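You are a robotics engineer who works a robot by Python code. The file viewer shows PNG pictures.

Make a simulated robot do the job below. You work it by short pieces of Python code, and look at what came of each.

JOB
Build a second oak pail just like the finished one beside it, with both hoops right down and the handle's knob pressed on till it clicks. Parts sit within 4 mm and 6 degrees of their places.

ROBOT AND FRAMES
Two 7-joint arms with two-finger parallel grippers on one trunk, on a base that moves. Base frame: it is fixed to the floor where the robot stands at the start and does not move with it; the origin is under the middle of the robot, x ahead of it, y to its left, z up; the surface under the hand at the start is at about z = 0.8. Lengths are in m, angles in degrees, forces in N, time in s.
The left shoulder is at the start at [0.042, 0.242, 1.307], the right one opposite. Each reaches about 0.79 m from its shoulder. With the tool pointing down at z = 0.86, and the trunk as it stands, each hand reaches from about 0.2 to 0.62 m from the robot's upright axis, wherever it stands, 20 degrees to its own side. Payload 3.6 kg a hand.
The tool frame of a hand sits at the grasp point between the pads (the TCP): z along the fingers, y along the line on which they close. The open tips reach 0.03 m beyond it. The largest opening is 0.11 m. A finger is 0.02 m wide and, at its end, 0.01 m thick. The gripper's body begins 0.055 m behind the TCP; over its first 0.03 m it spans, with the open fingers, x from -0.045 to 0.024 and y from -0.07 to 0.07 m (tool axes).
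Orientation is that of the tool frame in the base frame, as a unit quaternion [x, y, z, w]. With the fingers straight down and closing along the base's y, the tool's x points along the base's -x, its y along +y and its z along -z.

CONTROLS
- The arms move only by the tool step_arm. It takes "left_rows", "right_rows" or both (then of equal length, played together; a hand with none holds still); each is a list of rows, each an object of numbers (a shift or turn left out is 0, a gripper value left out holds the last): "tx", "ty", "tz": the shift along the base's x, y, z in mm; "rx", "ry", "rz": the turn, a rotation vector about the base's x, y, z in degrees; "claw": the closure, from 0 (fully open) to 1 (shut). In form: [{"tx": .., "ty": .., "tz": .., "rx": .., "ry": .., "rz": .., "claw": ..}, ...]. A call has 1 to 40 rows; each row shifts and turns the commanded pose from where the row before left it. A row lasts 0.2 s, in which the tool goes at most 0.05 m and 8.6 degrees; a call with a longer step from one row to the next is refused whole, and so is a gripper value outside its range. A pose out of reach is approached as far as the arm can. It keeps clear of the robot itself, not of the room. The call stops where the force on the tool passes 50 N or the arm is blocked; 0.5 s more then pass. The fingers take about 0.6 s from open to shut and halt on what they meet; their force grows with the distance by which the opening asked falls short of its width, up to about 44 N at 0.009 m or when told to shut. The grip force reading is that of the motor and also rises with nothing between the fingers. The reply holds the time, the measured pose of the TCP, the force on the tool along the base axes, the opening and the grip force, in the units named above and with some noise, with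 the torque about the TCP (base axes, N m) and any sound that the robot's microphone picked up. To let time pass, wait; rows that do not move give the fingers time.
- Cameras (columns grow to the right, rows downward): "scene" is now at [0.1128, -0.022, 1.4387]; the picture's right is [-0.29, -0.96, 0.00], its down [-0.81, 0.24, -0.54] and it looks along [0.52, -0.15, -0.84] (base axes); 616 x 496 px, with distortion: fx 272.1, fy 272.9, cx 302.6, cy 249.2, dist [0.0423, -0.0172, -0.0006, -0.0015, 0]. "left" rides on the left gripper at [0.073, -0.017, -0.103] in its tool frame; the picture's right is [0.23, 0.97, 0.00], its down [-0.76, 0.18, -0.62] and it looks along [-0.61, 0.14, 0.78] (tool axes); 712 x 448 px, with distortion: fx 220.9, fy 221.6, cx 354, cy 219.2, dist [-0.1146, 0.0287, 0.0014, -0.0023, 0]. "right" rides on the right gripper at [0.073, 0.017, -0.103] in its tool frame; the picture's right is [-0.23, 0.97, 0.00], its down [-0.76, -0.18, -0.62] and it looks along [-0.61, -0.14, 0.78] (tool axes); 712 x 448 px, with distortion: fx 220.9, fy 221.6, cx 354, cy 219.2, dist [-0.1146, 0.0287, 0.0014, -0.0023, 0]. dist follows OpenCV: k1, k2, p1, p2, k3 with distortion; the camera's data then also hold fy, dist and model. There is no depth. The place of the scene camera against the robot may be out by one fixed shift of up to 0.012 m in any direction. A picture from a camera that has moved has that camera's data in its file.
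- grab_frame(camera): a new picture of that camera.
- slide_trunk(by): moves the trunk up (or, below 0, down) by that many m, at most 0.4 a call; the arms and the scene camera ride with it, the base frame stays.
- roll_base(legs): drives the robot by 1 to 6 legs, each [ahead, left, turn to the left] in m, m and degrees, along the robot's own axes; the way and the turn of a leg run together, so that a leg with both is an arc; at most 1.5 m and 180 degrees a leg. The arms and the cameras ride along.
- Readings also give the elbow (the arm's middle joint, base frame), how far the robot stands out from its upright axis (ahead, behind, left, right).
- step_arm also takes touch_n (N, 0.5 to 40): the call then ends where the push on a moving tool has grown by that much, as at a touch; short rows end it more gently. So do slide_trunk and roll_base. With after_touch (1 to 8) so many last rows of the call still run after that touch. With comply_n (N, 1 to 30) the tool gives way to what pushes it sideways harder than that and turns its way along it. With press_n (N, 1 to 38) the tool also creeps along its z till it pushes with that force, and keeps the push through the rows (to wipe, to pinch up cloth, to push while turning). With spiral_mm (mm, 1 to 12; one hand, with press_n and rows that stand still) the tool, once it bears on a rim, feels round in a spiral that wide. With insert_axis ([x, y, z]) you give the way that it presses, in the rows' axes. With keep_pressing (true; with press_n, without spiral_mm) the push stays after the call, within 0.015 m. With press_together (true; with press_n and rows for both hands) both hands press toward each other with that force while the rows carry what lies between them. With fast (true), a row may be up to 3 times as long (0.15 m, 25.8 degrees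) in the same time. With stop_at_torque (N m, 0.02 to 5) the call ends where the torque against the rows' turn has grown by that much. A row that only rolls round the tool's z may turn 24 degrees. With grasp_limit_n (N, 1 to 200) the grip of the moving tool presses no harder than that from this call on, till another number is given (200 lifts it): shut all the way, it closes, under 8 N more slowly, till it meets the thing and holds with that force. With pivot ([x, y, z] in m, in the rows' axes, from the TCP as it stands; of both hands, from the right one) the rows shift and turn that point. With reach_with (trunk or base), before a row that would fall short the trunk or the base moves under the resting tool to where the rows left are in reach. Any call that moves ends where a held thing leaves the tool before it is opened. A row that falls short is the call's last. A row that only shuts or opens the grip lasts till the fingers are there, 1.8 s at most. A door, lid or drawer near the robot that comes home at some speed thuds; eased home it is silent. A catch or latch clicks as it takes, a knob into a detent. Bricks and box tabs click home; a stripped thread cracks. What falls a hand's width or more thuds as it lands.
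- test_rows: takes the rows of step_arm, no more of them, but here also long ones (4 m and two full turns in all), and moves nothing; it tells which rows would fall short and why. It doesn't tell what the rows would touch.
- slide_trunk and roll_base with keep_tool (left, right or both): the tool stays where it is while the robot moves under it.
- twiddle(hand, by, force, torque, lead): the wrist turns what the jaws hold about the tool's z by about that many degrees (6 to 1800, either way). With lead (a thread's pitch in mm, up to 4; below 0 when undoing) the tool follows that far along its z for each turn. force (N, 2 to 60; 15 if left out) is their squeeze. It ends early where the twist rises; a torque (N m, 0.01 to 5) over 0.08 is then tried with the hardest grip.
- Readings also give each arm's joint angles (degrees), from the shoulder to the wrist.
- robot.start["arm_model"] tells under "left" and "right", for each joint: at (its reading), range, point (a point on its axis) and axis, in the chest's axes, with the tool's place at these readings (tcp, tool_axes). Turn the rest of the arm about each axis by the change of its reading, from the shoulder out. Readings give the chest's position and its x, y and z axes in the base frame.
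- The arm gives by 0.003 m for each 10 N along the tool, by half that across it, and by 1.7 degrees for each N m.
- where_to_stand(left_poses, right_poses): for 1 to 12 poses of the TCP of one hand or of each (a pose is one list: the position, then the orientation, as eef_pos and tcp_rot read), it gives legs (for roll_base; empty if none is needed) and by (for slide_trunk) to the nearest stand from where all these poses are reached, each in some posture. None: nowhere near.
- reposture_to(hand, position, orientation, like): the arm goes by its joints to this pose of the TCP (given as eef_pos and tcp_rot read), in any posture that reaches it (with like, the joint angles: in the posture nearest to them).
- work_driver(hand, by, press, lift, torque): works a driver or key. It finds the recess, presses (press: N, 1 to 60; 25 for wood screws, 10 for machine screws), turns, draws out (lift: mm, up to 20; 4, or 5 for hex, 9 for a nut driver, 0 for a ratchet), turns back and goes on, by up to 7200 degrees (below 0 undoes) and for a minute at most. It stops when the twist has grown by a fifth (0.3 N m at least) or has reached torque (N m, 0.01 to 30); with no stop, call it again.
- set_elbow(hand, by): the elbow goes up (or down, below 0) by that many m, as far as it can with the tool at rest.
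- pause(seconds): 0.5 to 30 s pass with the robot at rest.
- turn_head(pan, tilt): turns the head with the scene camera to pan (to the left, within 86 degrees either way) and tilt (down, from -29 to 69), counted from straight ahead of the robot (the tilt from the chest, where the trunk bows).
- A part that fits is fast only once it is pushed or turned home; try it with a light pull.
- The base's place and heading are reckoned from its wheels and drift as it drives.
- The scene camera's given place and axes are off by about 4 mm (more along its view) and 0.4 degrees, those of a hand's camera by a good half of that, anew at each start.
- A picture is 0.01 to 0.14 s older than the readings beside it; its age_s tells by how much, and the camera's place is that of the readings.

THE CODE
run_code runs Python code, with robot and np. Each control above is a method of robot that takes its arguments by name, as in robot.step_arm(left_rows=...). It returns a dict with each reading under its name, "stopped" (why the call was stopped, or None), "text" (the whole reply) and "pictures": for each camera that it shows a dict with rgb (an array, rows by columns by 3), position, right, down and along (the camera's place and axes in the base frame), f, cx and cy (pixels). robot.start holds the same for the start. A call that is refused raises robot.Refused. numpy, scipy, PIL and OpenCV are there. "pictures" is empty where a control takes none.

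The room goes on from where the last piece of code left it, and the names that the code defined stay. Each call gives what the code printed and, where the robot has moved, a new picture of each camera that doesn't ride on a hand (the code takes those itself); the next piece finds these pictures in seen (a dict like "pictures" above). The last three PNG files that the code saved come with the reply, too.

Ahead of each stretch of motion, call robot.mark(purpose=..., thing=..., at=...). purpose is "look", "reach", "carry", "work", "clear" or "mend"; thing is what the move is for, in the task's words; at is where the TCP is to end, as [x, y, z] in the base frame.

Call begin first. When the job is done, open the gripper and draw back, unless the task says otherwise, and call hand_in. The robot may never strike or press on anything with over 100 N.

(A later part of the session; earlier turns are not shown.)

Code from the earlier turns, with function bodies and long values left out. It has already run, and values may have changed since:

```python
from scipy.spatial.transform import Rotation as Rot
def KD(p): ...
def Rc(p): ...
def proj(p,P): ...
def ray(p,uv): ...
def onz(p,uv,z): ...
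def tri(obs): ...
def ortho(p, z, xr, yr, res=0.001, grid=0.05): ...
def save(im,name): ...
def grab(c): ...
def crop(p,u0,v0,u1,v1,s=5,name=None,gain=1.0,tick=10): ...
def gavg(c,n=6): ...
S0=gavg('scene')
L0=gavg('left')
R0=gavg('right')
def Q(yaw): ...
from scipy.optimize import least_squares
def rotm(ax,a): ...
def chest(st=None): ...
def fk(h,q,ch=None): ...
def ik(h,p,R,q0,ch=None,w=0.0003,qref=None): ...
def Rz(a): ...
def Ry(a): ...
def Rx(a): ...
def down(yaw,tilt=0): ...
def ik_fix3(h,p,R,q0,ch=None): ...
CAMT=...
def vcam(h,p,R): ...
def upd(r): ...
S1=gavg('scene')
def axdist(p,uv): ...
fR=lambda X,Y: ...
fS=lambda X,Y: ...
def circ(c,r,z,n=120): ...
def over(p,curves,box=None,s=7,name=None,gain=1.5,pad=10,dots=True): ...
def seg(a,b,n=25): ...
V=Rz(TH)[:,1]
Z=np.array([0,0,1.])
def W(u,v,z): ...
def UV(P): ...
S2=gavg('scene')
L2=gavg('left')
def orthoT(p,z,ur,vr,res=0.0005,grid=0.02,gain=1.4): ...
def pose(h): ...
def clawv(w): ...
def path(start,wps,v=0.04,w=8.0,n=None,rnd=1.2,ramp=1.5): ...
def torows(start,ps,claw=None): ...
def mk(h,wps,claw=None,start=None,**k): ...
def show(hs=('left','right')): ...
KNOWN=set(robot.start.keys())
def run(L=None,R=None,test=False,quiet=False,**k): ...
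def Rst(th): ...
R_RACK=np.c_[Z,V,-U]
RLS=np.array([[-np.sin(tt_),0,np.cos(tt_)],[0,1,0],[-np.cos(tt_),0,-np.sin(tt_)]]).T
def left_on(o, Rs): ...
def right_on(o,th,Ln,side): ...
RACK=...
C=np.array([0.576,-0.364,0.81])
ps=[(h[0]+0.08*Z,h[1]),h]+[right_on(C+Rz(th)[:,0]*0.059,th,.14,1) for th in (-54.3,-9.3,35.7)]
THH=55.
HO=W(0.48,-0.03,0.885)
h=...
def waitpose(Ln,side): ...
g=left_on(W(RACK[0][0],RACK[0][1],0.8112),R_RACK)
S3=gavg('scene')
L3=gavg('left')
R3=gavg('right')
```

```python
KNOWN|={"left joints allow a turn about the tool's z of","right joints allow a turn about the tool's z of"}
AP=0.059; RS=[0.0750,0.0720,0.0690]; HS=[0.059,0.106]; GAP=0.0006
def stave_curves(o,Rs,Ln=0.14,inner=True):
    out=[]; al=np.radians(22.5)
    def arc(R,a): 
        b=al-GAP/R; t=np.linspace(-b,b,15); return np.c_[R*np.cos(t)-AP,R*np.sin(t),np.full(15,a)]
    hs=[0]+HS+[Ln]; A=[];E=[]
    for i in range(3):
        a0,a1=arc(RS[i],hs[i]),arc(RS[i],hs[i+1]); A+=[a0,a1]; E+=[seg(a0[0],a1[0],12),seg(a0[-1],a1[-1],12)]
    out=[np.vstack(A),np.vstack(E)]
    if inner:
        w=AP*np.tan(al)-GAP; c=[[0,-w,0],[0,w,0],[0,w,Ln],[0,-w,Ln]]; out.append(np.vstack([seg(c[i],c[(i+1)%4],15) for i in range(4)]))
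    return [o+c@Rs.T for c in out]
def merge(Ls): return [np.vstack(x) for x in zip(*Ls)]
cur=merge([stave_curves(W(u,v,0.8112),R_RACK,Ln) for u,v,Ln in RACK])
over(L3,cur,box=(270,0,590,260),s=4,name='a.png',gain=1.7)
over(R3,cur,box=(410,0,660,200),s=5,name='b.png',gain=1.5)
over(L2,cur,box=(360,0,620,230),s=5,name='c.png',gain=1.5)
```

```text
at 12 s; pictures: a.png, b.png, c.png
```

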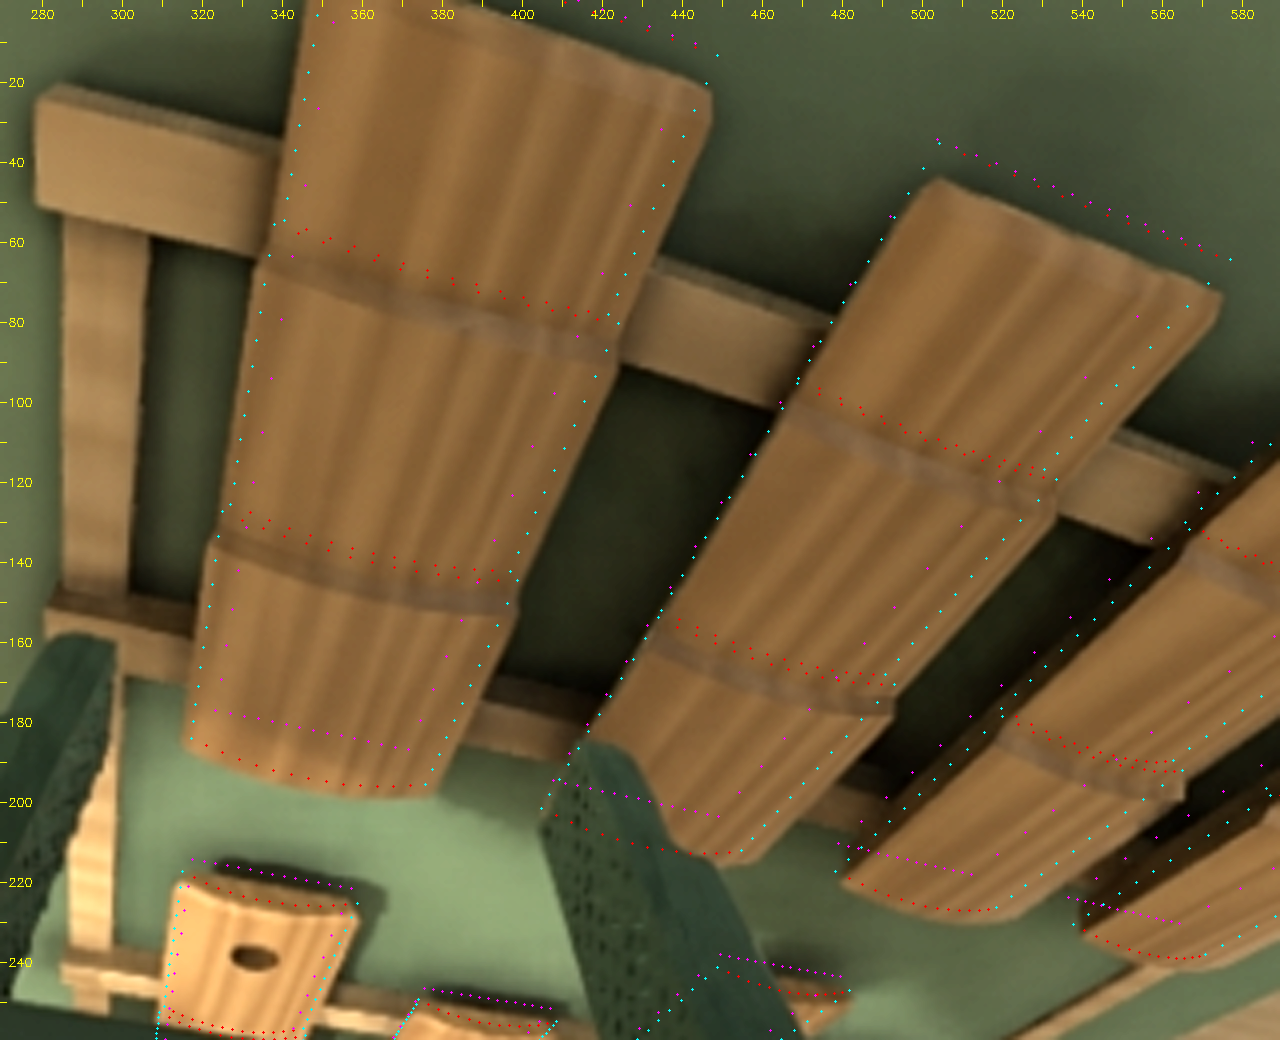

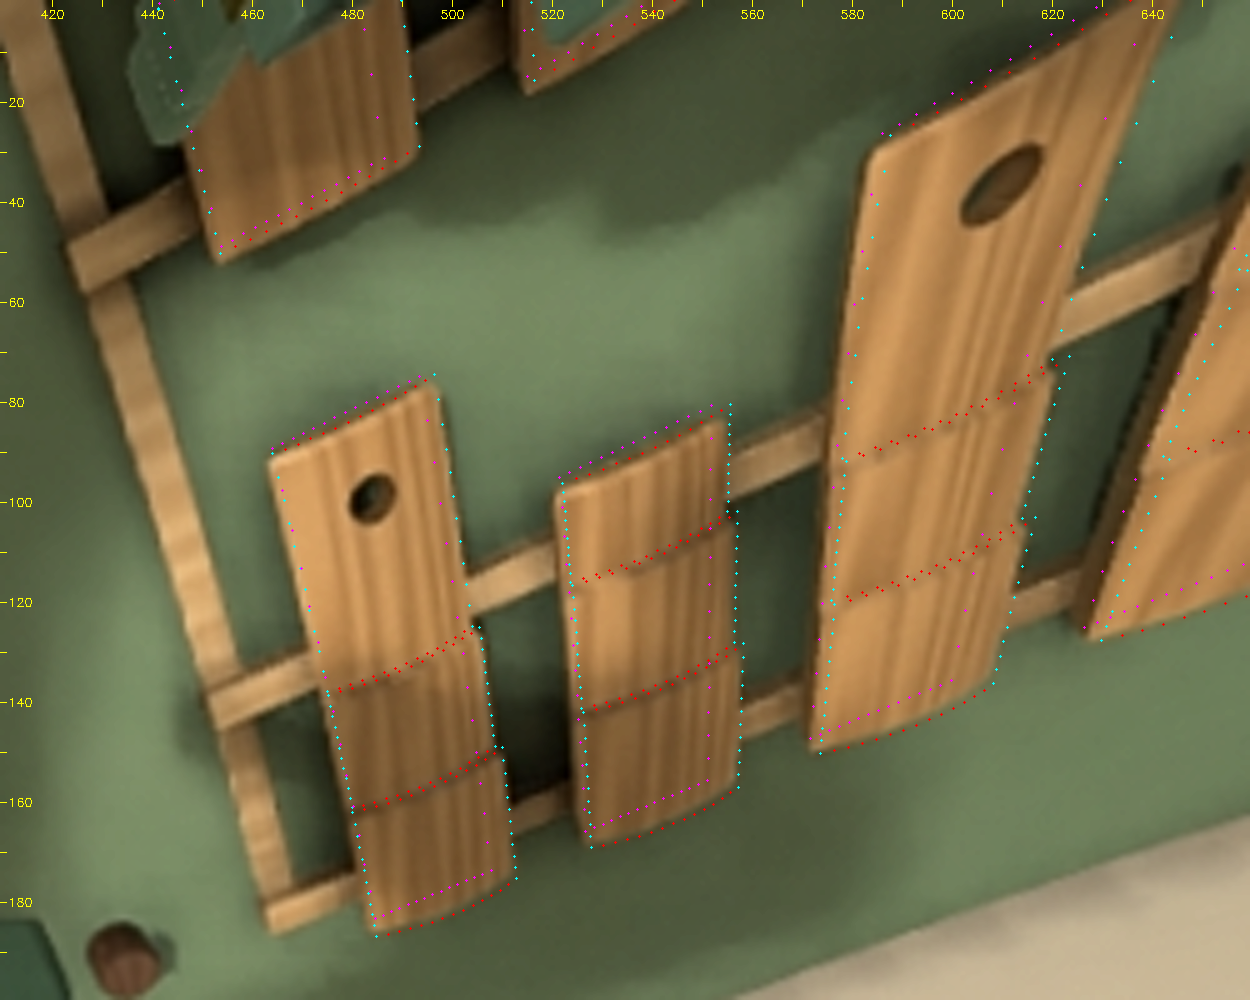

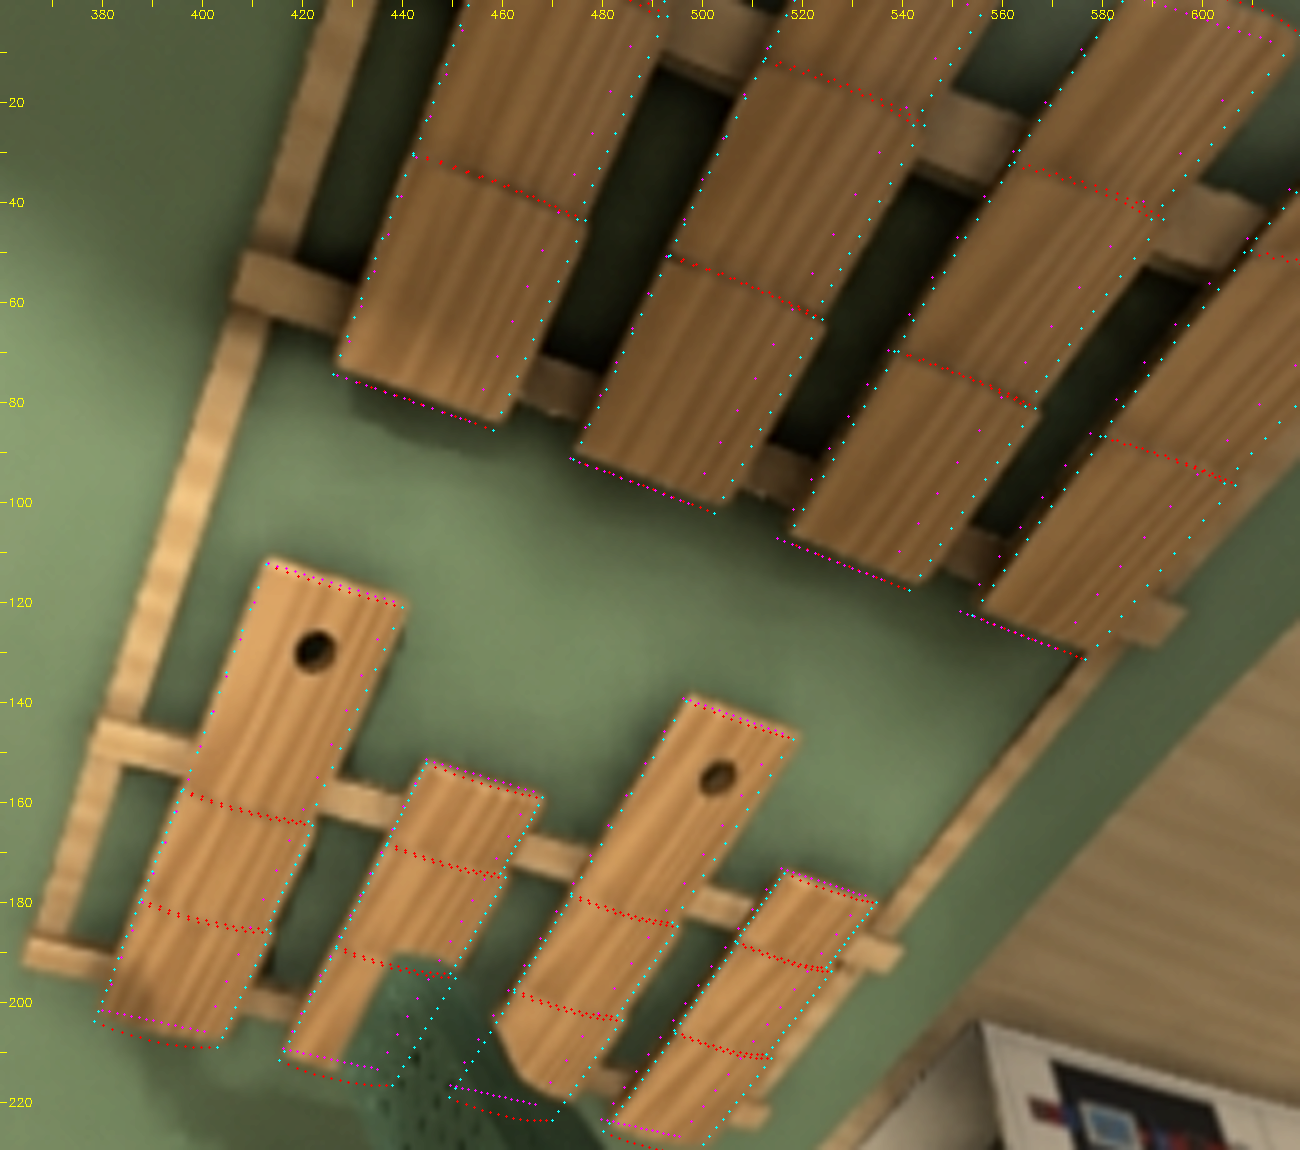

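```python
L0['pose']=(np.array(robot.start['left_eef_pos']),Rot.from_quat(robot.start['left_tcp_rot']).as_matrix())
R0['pose']=(np.array(robot.start['right_eef_pos']),Rot.from_quat(robot.start['right_tcp_rot']).as_matrix())
for p in (L0,L3,R0,R3):
    t,R=p['pose']; print(R.T@(p['position']-t), (Rc(p)@R).ravel())
print([grab('left')['position'] for _ in range(3)])
def fingers(t,R,w):
    out=[]
    for s in (-1,1):
        y=s*w/2; c=[[0.01,y,-0.03],[0.01,y,0.03],[-0.01,y,0.03],[-0.01,y,-0.03]]
        out+=[seg(c[i],c[i+1],14) for i in range(3)]+[seg([0.01,y,0.03],[0.01,y+s*.01,0.03],6)]
    return t+np.vstack(out)@R.T
over(L3,[fingers(*L3['pose'],0.0739)],name='a.png',s=5,gain=2.2,pad=25)
over(R3,[fingers(*R3['pose'],0.045)],name='b.png',s=7,gain=1.8,pad=25)
over(R0,[fingers(*R0['pose'],0.11)],name='c.png',s=4,gain=1.8,pad=25)
```

```text
[ 0.0732 -0.0186 -0.1021] [ 0.2287  0.9735 -0.0008 -0.7625  0.1786 -0.6219 -0.6052  0.1429  0.7831]
[ 0.0728 -0.0165 -0.1032] [ 0.2264  0.9741 -0.0003 -0.7629  0.1771 -0.6218 -0.6057  0.141   0.7832]
[ 0.0744  0.0178 -0.104 ] [-0.2268  0.9739 -0.0001 -0.7604 -0.1772 -0.6248 -0.6085 -0.1416  0.7808]
[ 0.0727  0.0182 -0.1028] [-0.2266  0.9741  0.0017 -0.7615 -0.1761 -0.6237 -0.6073 -0.1427  0.7816]
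[array([ 0.3441, -0.0044,  0.9668]), array([ 0.3441, -0.0044,  0.9668]), array([ 0.3441, -0.0044,  0.9668])]
at 12 s; pictures: a.png, b.png, c.png
```

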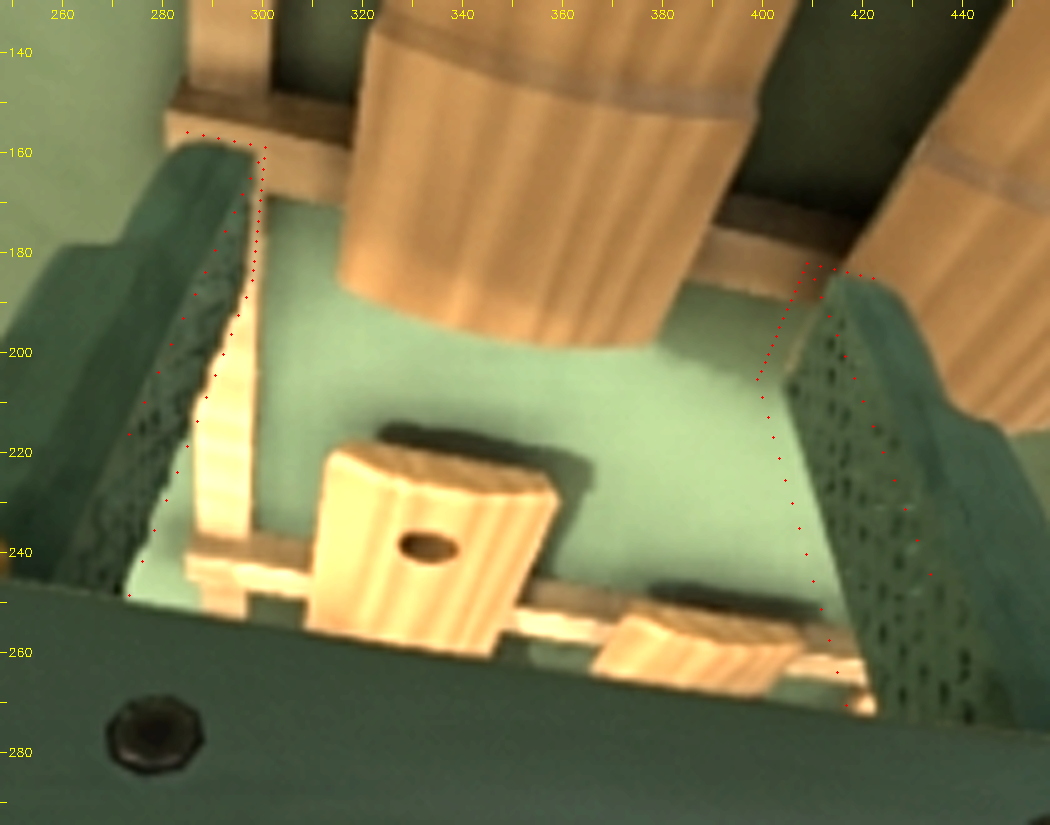

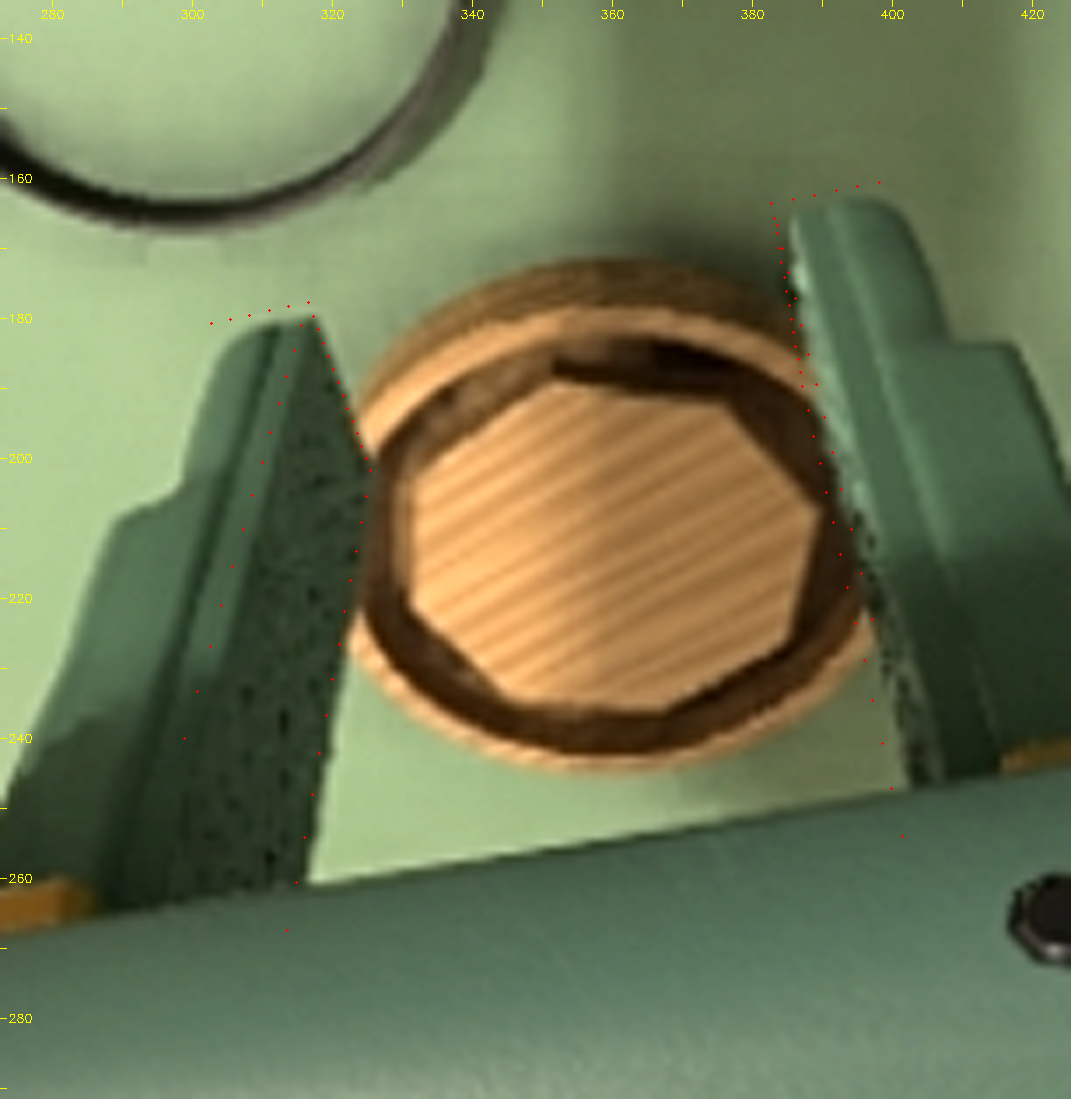

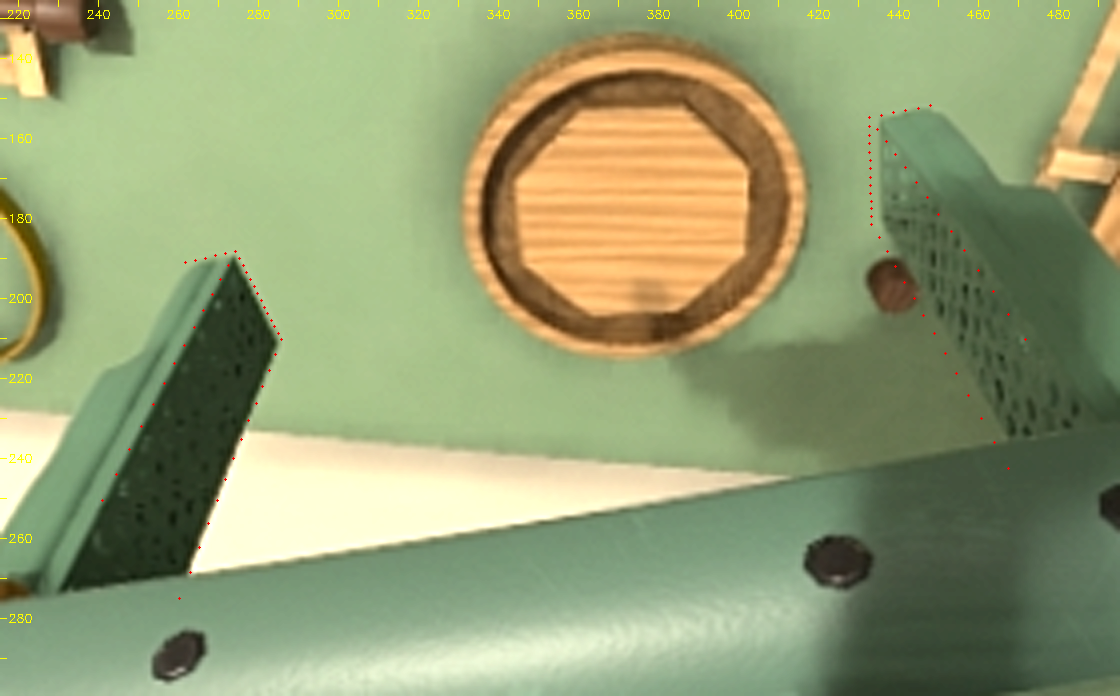

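```python
print(S0['position'],S1['position'],S2['position'],S3['position'],seen['scene']['position'])
print(Rc(S2).ravel(),Rc(S3).ravel())
over(L0,[fingers(*L0['pose'],0.11)],name='a.png',s=5,gain=1.8,pad=15)
crop(L2,200,90,440,215,6,'b.png',1.4)
crop(S2,110,200,350,345,6,'c.png',1.3)
```

```text
[ 0.1128 -0.022   1.4387] [ 0.1126 -0.0223  1.4387] [ 0.2303 -0.1057  1.4387] [ 0.2305 -0.106   1.4387] [ 0.2305 -0.106   1.4387]
[-0.5768 -0.8169  0.0001 -0.6865  0.4847 -0.542   0.4428 -0.3127 -0.8404] [-0.5765 -0.8171  0.     -0.6868  0.4846 -0.5417  0.4426 -0.3123 -0.8406]
at 12 s; pictures: a.png, b.png, c.png
```

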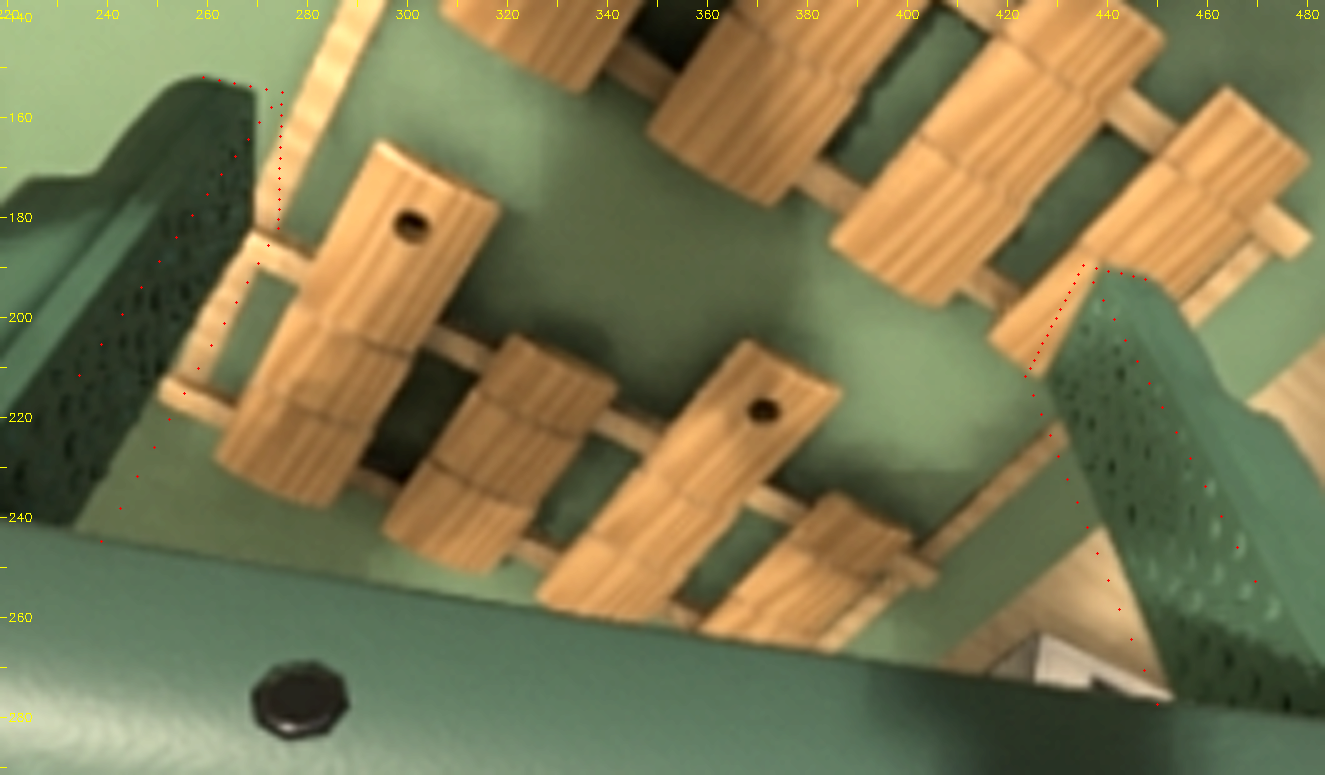

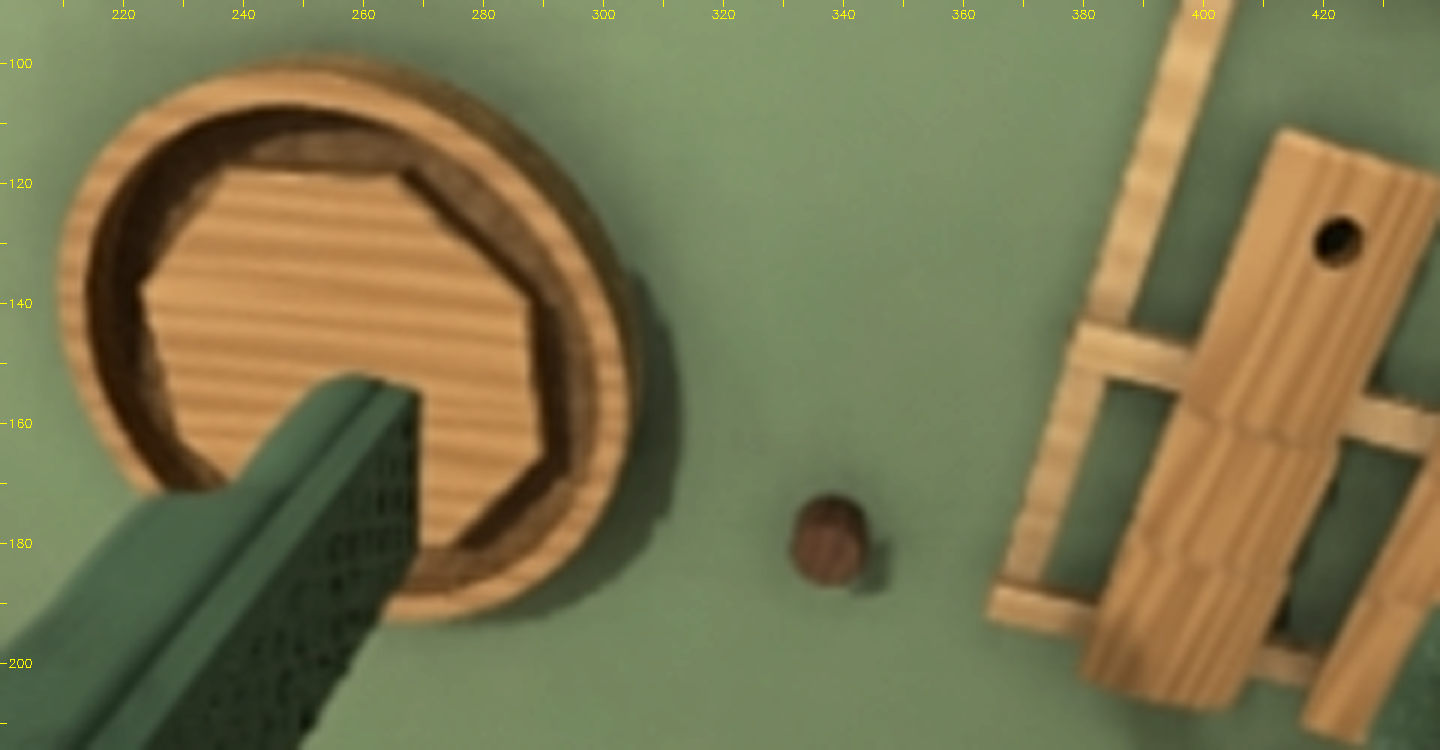

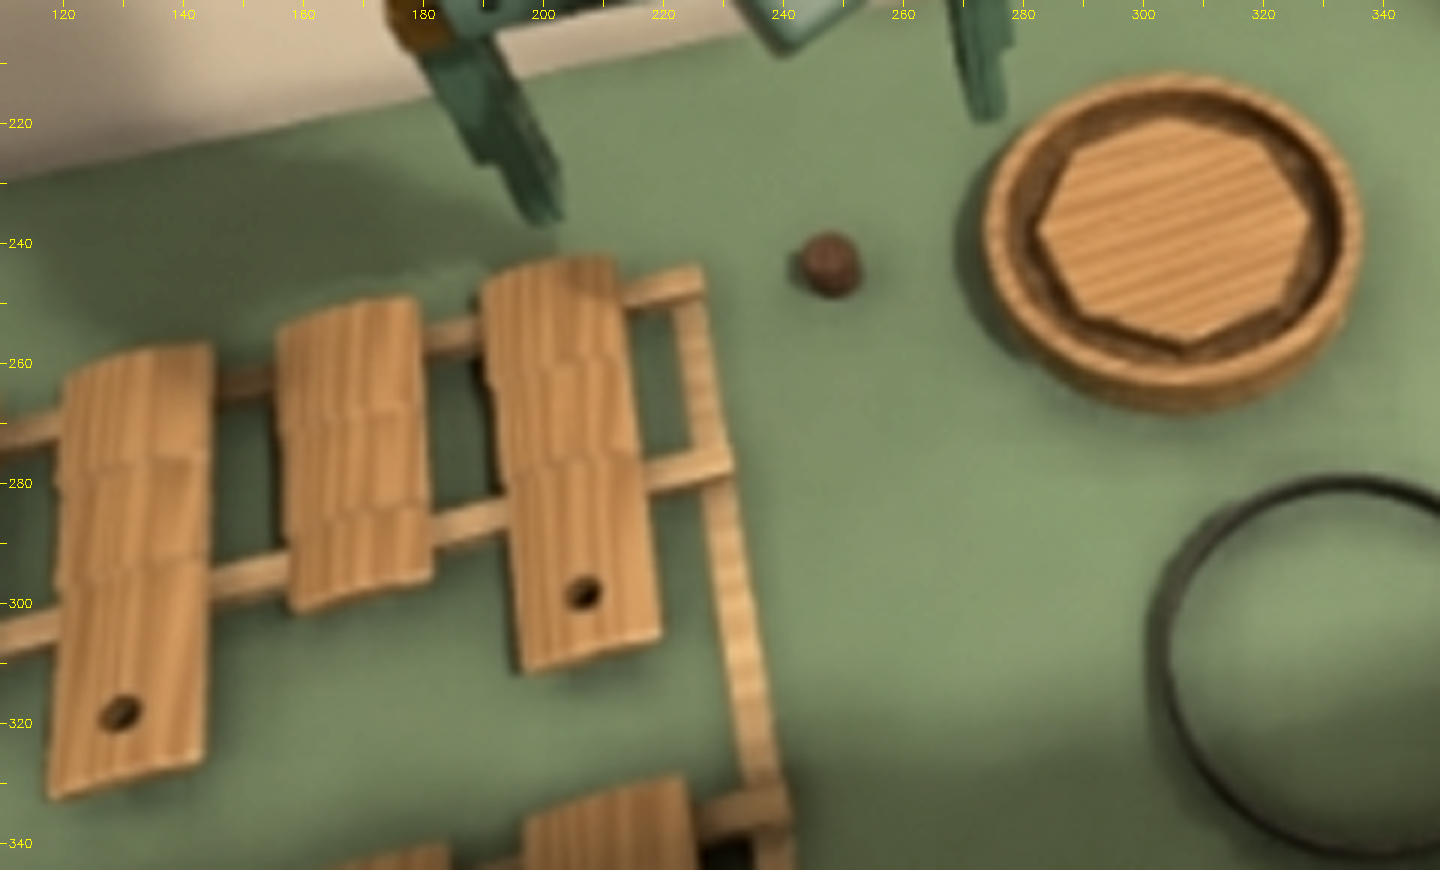

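```python
from scipy.ndimage import map_coordinates, gaussian_filter1d
def corr(p,d):
    q=dict(p); R=Rc(p); u,_,vt=np.linalg.svd(R); R=u@vt
    q['position']=np.array(p['position'])+R.T@(np.array(d[:3])/1000); q['right'],q['down'],q['along']=Rot.from_rotvec(np.radians(d[3:6])).as_matrix()@R; return q
def chan(p,mode):
    I=p['rgb'].astype(float)
    if mode=='lum': return I.mean(2)
    if mode=='wood': return I[...,0]-I[...,1]
    if mode=='r': return I[...,0]
    if mode=='g': return I[...,1]
def edges(p,P,D,mode='lum',rng=2.5,thr=4,T=None,pol=1):
    """P pts, T tangent, D 3D direction toward the brighter side. returns idx, q, n"""
    I=chan(p,mode); a=proj(p,P); t=proj(p,P+T*1e-3)-a; d=proj(p,P+D*1e-3)-a
    n=np.c_[-t[:,1],t[:,0]]; n/=np.linalg.norm(n,axis=1,keepdims=True)+1e-12; n*=np.sign((n*d).sum(1))[:,None]
    s=np.arange(-rng-1.5,rng+1.51,0.1); X=a[:,None,:]+s[None,:,None]*n[:,None,:]
    v=map_coordinates(I,[X[...,1],X[...,0]],order=3,mode='nearest'); g=gaussian_filter1d(v,4,axis=1,order=1)*10
    g=g*pol if pol else abs(g)
    g[:,abs(s)>rng]=-1e9; j=g.argmax(1); gm=g[np.arange(len(j)),j]; H,W_=I.shape
    ok=(gm>thr)&(abs(s[j])<rng-0.15)&(a[:,0]>3)&(a[:,1]>3)&(a[:,0]<W_-4)&(a[:,1]<H-4)
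    return np.where(ok)[0],(a+s[j][:,None]*n)[ok],n[ok]
def base_model(b):
    cx,cy,z,yaw,ap,Ri=b[:6]; P=[];D=[];T=[]
    for k in range(8):
        n=Rz(yaw+45*k)[:,0]; t=Rz(yaw+45*k)[:,1]
        for s in np.linspace(-0.018,0.018,7): P.append(np.array([cx,cy,z])+ap*n+s*t);D.append(-n);T.append(t)
    for a in np.arange(0,360,7.5):
        n=np.array([np.cos(np.radians(a)),np.sin(np.radians(a)),0]);t=np.array([-n[1],n[0],0]); P.append(np.array([cx,cy,z+b[6]])+Ri*n);D.append(n);T.append(t)
    return np.array(P),np.array(D),np.array(T)
views={'S0':(S0,0,0),'S1':(S1,0,0),'L0':(L0,1,0),'R0':(R0,2,0),'S2':(S2,0,1),'L2':(L2,1,1),'R3':(R3,2,1),'L3':(L3,1,1)}
pts={'h1':{'R0':(520.1,149),'L0':(300.9,181.8),'S0':(271.8,231.3),'L2':(422.5,129.8),'S2':(206.7,298.2),'R3':(484.0,99.3),'L3':(333.2,239.1)},
 'h2':{'R0':(588.2,161.6),'L0':(371.3,218.8),'S0':(211.1,228.6),'L2':(503.1,155.0),'S2':(129.5,318.4),'R3':(609.7,36.6)},
 'c1':{'R0':(530.5,101.8),'L0':(306.3,138.5),'L2':(426.7,72.6),'R3':(452.7,52.5),'L3':(315.3,186.2)},
 'c2':{'R0':(558,107.5),'L0':(335,155.5),'L2':(459.8,84.2),'R3':(493.2,30.3),'L3':(378.2,198.7)},
 'c3':{'R0':(570,110),'L0':(347.6,163.3),'L2':(474.4,89.8),'R3':(514.5,18.3)},
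 'r1':{'L0':(321,64.6),'L3':(278.3,24.6),'R0':(548.3,13.8)}}
fing=[('L0',.11,-1,1,(269.5,154.3)),('L0',.11,-1,-1,(269.2,183.0)),('L0',.11,1,1,(438.7,189.8)),('L0',.11,1,-1,(427.3,212.5)),
      ('L3',.0739,-1,1,(298.3,160.0)),('L3',.0739,1,1,(414.2,184.3)),('L3',.0739,1,-1,(404.2,207.5)),
      ('R0',.11,-1,1,(274.0,190.0)),('R0',.11,-1,-1,(284.9,211.3)),('R0',.11,1,1,(435.6,155.4)),('R0',.11,1,-1,(436.3,182)),
      ('R3',.045,-1,1,(317.7,179.6)),('R3',.045,-1,-1,(325.4,202)),('R3',.045,1,1,(385.3,165.0))]
b0=np.array([0.576,-0.364,0.828,-9.3,0.0576,0.0765,0])
def unpack(x):
    return dict(cam=x[:18].reshape(3,6),sh=x[18:21],b=b0+x[21:28]*np.array([1e-3,1e-3,1e-3,1,1e-3,1e-3,1e-3]),fg=x[28:30],vn=x[30:30+3*len(views)].reshape(-1,3),P=P0+x[30+3*len(views):].reshape(-1,3)/1000)
def camv(u,name):
    p,c,st=views[name]; q=corr(p,u['cam'][c]); q['position']=q['position']+u['vn'][list(views).index(name)]/1000
    if st==0:
        R=Rz(u['sh'][2]); q['position']=R@q['position']+np.r_[u['sh'][:2]/1000,0]; q['right'],q['down'],q['along']=Rc(q)@R.T
    return q
P0=np.array([tri([(views[v][0],uv) for v,uv in o.items()])[0] for o in pts.values()])
x=np.zeros(30+3*len(views)+P0.size)
for it in range(3):
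    u=unpack(x); P,D,T=base_model(u['b']); EO={v:edges(camv(u,v),P,D,'r',rng=2.5 if it==0 else 1.5,thr=12,T=T) for v in ('S1','L0','R0','S2','L2','R3')}
    def res(x,split=False):
        u=unpack(x); cams={v:camv(u,v) for v in views}; P,_,_=base_model(u['b']); r={}
        for v,(i,q,n) in EO.items(): r[v]=((proj(cams[v],P[i])-q)*n).sum(1)/0.5
        for (k,o),X in zip(pts.items(),u['P']): r[k]=np.concatenate([(proj(cams[v],X)[0]-uv)/0.4 for v,uv in o.items()])
        rr=[]
        for v,w,sy,sx,uv in fing:
            h='left' if v[0]=='L' else 'right'; c=corr(vcam(h,np.zeros(3),np.eye(3)),u['cam'][views[v][1]])
            rr.append((proj(c,[sx*0.01,sy*(w/2+u['fg'][0]/1000),0.03+u['fg'][1]/1000])[0]-uv)/0.5)
        r['f']=np.concatenate(rr)
        r['prior']=np.r_[(u['cam']/np.array([[6,6,7,.4,.4,.4],[2,2,3.5,.25,.25,.25],[2,2,3.5,.25,.25,.25]])).ravel(),u['sh']/np.array([4,4,.5]),u['fg']/np.array([1,.7]),u['vn'].ravel()/0.5]
        return r if split else np.concatenate(list(r.values()))
    s=least_squares(res,x,loss='soft_l1',f_scale=1.5,diff_step=None); x=s.x
u=unpack(x)
for k,v in u.items(): print(k,v)
print(UV(u['P']))
for k,v in res(x,True).items(): print(k,len(v),np.round(np.sqrt((v**2).mean()),2))
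CAL={'scene':u['cam'][0].copy(),'left':u['cam'][1].copy(),'right':u['cam'][2].copy()}; B=u['b'].copy(); SH0=u['sh'].copy()
```

```text
cam [[-2.3484  1.8497  0.0312  0.1837 -0.23   -0.035 ]
 [-0.1141 -2.2055  4.4295  0.07    0.2693 -0.0929]
 [ 0.3418 -0.6709 -1.3731 -0.0996  0.1694 -0.0257]]
sh [-1.6474 -0.2056  0.471 ]
b [ 0.5763 -0.3599  0.8263 -9.7245  0.0581  0.0773  0.0032]
fg [ 1.1479 -0.3971]
vn [[ 0.134  -0.0881  0.0971]
 [ 0.2455  0.1266  0.066 ]
 [-0.1278  0.005   0.4674]
 [-0.2822 -0.0455 -0.6271]
 [-0.4066  0.101  -0.1737]
 [ 0.5801  0.8705  0.3301]
 [ 0.2527 -0.3025 -0.0332]
 [-0.3485 -0.4478 -0.1827]]
P [[ 0.5683 -0.0648  0.8238]
 [ 0.625   0.0956  0.8229]
 [ 0.4808 -0.064   0.823 ]
 [ 0.5002 -0.0091  0.8227]
 [ 0.5093  0.0164  0.8222]
 [ 0.365  -0.0587  0.8104]]
[[0.558  0.1257 0.8238]
 [0.5588 0.2958 0.8229]
 [0.4751 0.0977 0.823 ]
 [0.4754 0.1559 0.8227]
 [0.4756 0.183  0.8222]
 [0.364  0.0646 0.8104]]
S1 104 0.42
L0 104 0.54
R0 104 0.49
S2 104 0.32
L2 87 0.55
R3 92 0.56
h1 14 0.34
h2 12 0.49
c1 10 0.55
c2 10 0.64
c3 8 0.88
r1 6 0.79
f 28 0.89
prior 47 0.65
at 12 s; pictures: none, as the robot has not moved
```

```python
def pic(c,n=4):
    raw=gavg(c,n); p=corr(raw,CAL[c]); p['raw']=raw
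    if c!='scene':
        o,A=CAMT[c]; R=Rot.from_matrix(Rc(raw).T@A).as_matrix(); p['cpose']=(np.array(raw['position'])-R@o,R); p['pose']=pose(c)
    return p
RS=[0.0765,0.0725,0.0690]; AP=0.059; HS=[0.057,0.104]
RACK=[(0.4752,0.1268+0.085*i,.14) for i in range(4)]+[(0.7245,0.1257+0.085*i,L_) for i,L_ in enumerate((.19,.14,.19,.14))]
cur=merge([stave_curves(W(u_,v_,0.8112),R_RACK,Ln) for u_,v_,Ln in RACK])
over(corr(L3,CAL['left']),cur,box=(300,0,470,210),s=6,name='a.png',gain=1.7)
over(corr(L3,CAL['left']),cur,box=(400,30,712,250),s=4,name='b.png',gain=1.7)
over(corr(R3,CAL['right']),cur,box=(410,0,712,200),s=4,name='c.png',gain=1.5)
```

```text
at 12 s; pictures: a.png, b.png, c.png
```

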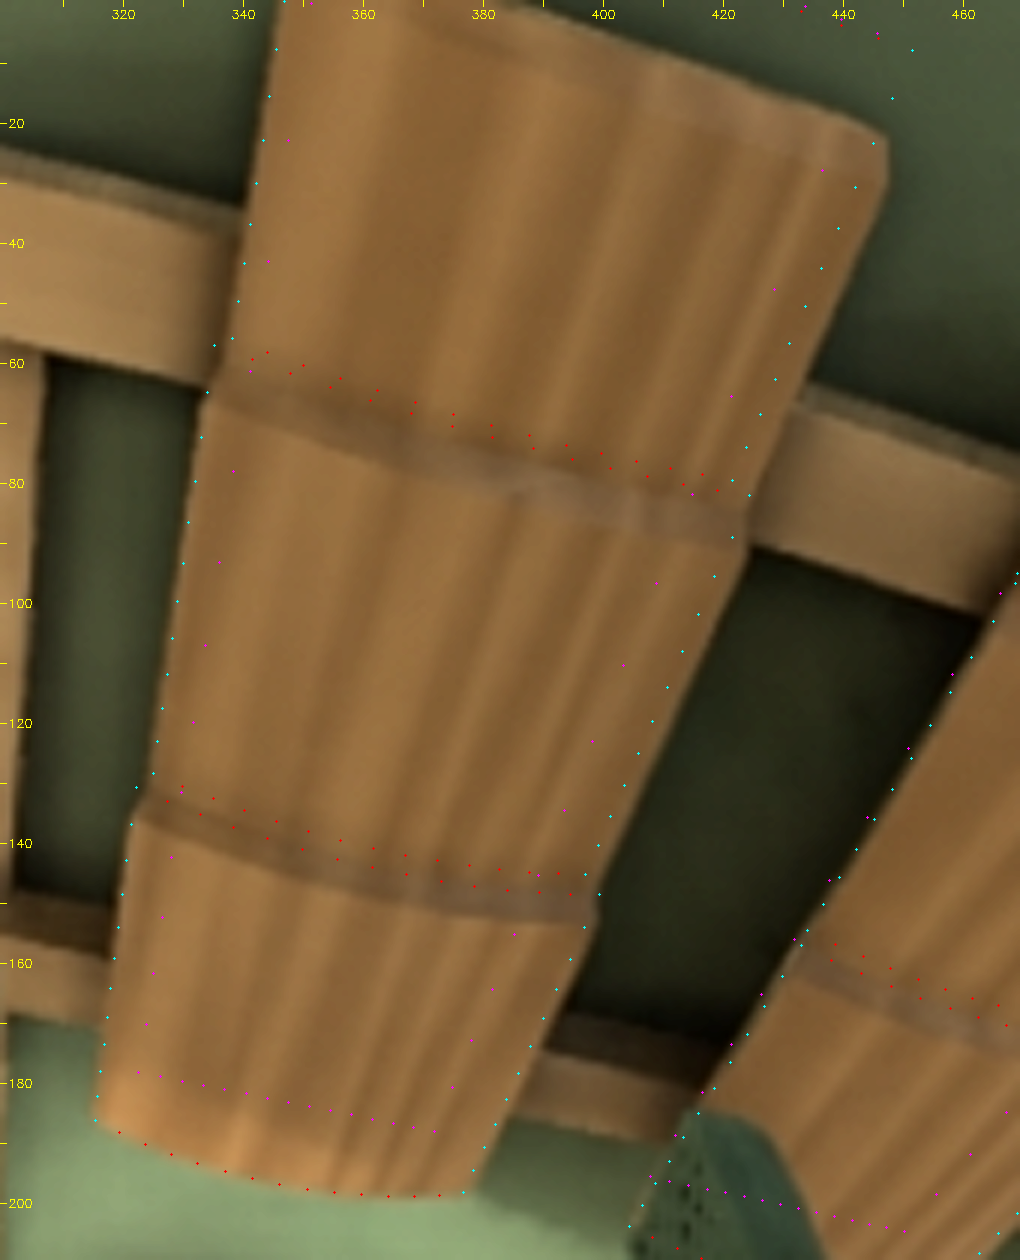

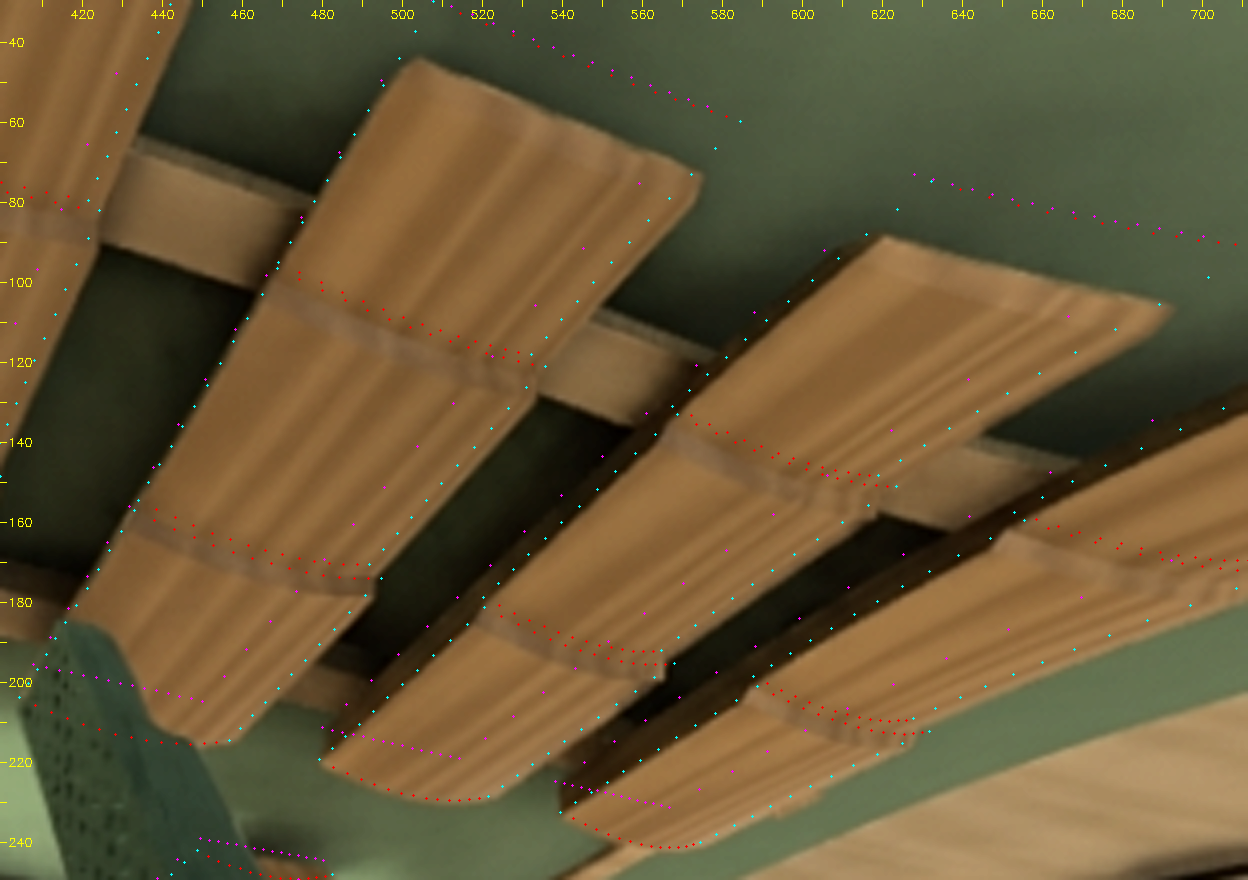

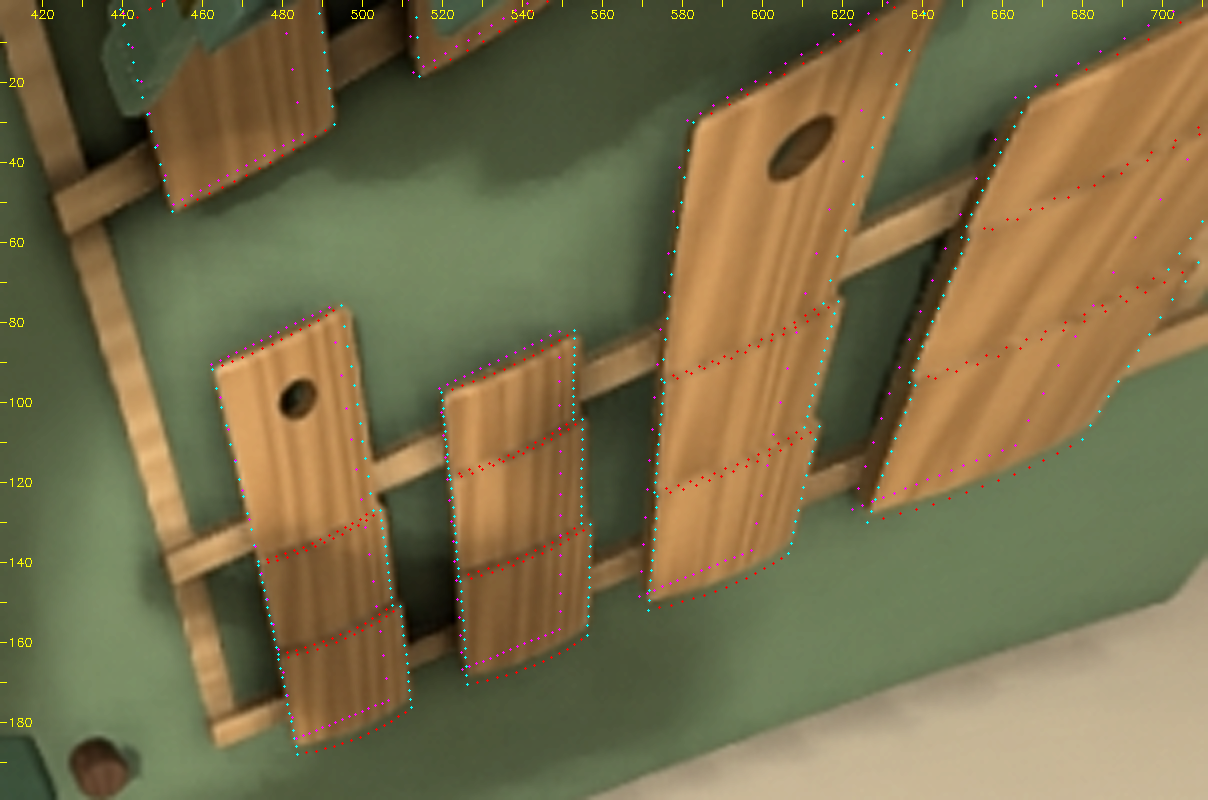

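```python
LS,LL=0.136,0.186; RS=[0.0762,0.0730,0.0700]; HS=[0.055,0.101]; GA=0.044
RACK=[(0.4752,0.127+0.085*i,LS) for i in range(4)]+[(0.7225,0.126+0.085*i,L_) for i,L_ in enumerate((LL,LS,LL,LS))]
def left_on(o,Rs):
    R=Rs@RLS; return o+Rs@np.array([0.0115,0,GA])-0.017*R[:,2],R
def right_on(o,th,Ln,side):
    return o+Rz(th)@np.array([0.0055,0,Ln+0.004]),down(th-90*side)
def rack_grasp(i): return left_on(W(RACK[i][0],RACK[i][1],0.8112),R_RACK)
g=rack_grasp(0)
robot.mark(purpose='reach',thing='stave',at=g[0].tolist())
run(L=mk('left',[g],v=0.02)+[dict(claw=1)])
L4=pic('left'); print(g[0],L4['cpose'][0])
over(L4,stave_curves(W(*RACK[0][:2],0.8112),R_RACK,LS),box=(240,0,520,280),s=4,name='a.png',gain=1.7)
```

```text
t 13.9 rows 5
left pos [ 0.4456 -0.0197  0.8382] uv [0.4273 0.1279] F [0.1, 0.4, 0.1] T [0.0, 0.0, -0.02] w 0.0565 44.1 q [65, 31, -121, 117, 51, -83, 133]
[ 0.4448 -0.0204  0.8391] [ 0.4445 -0.0197  0.8381]
at 14 s; pictures: scene, a.png
```

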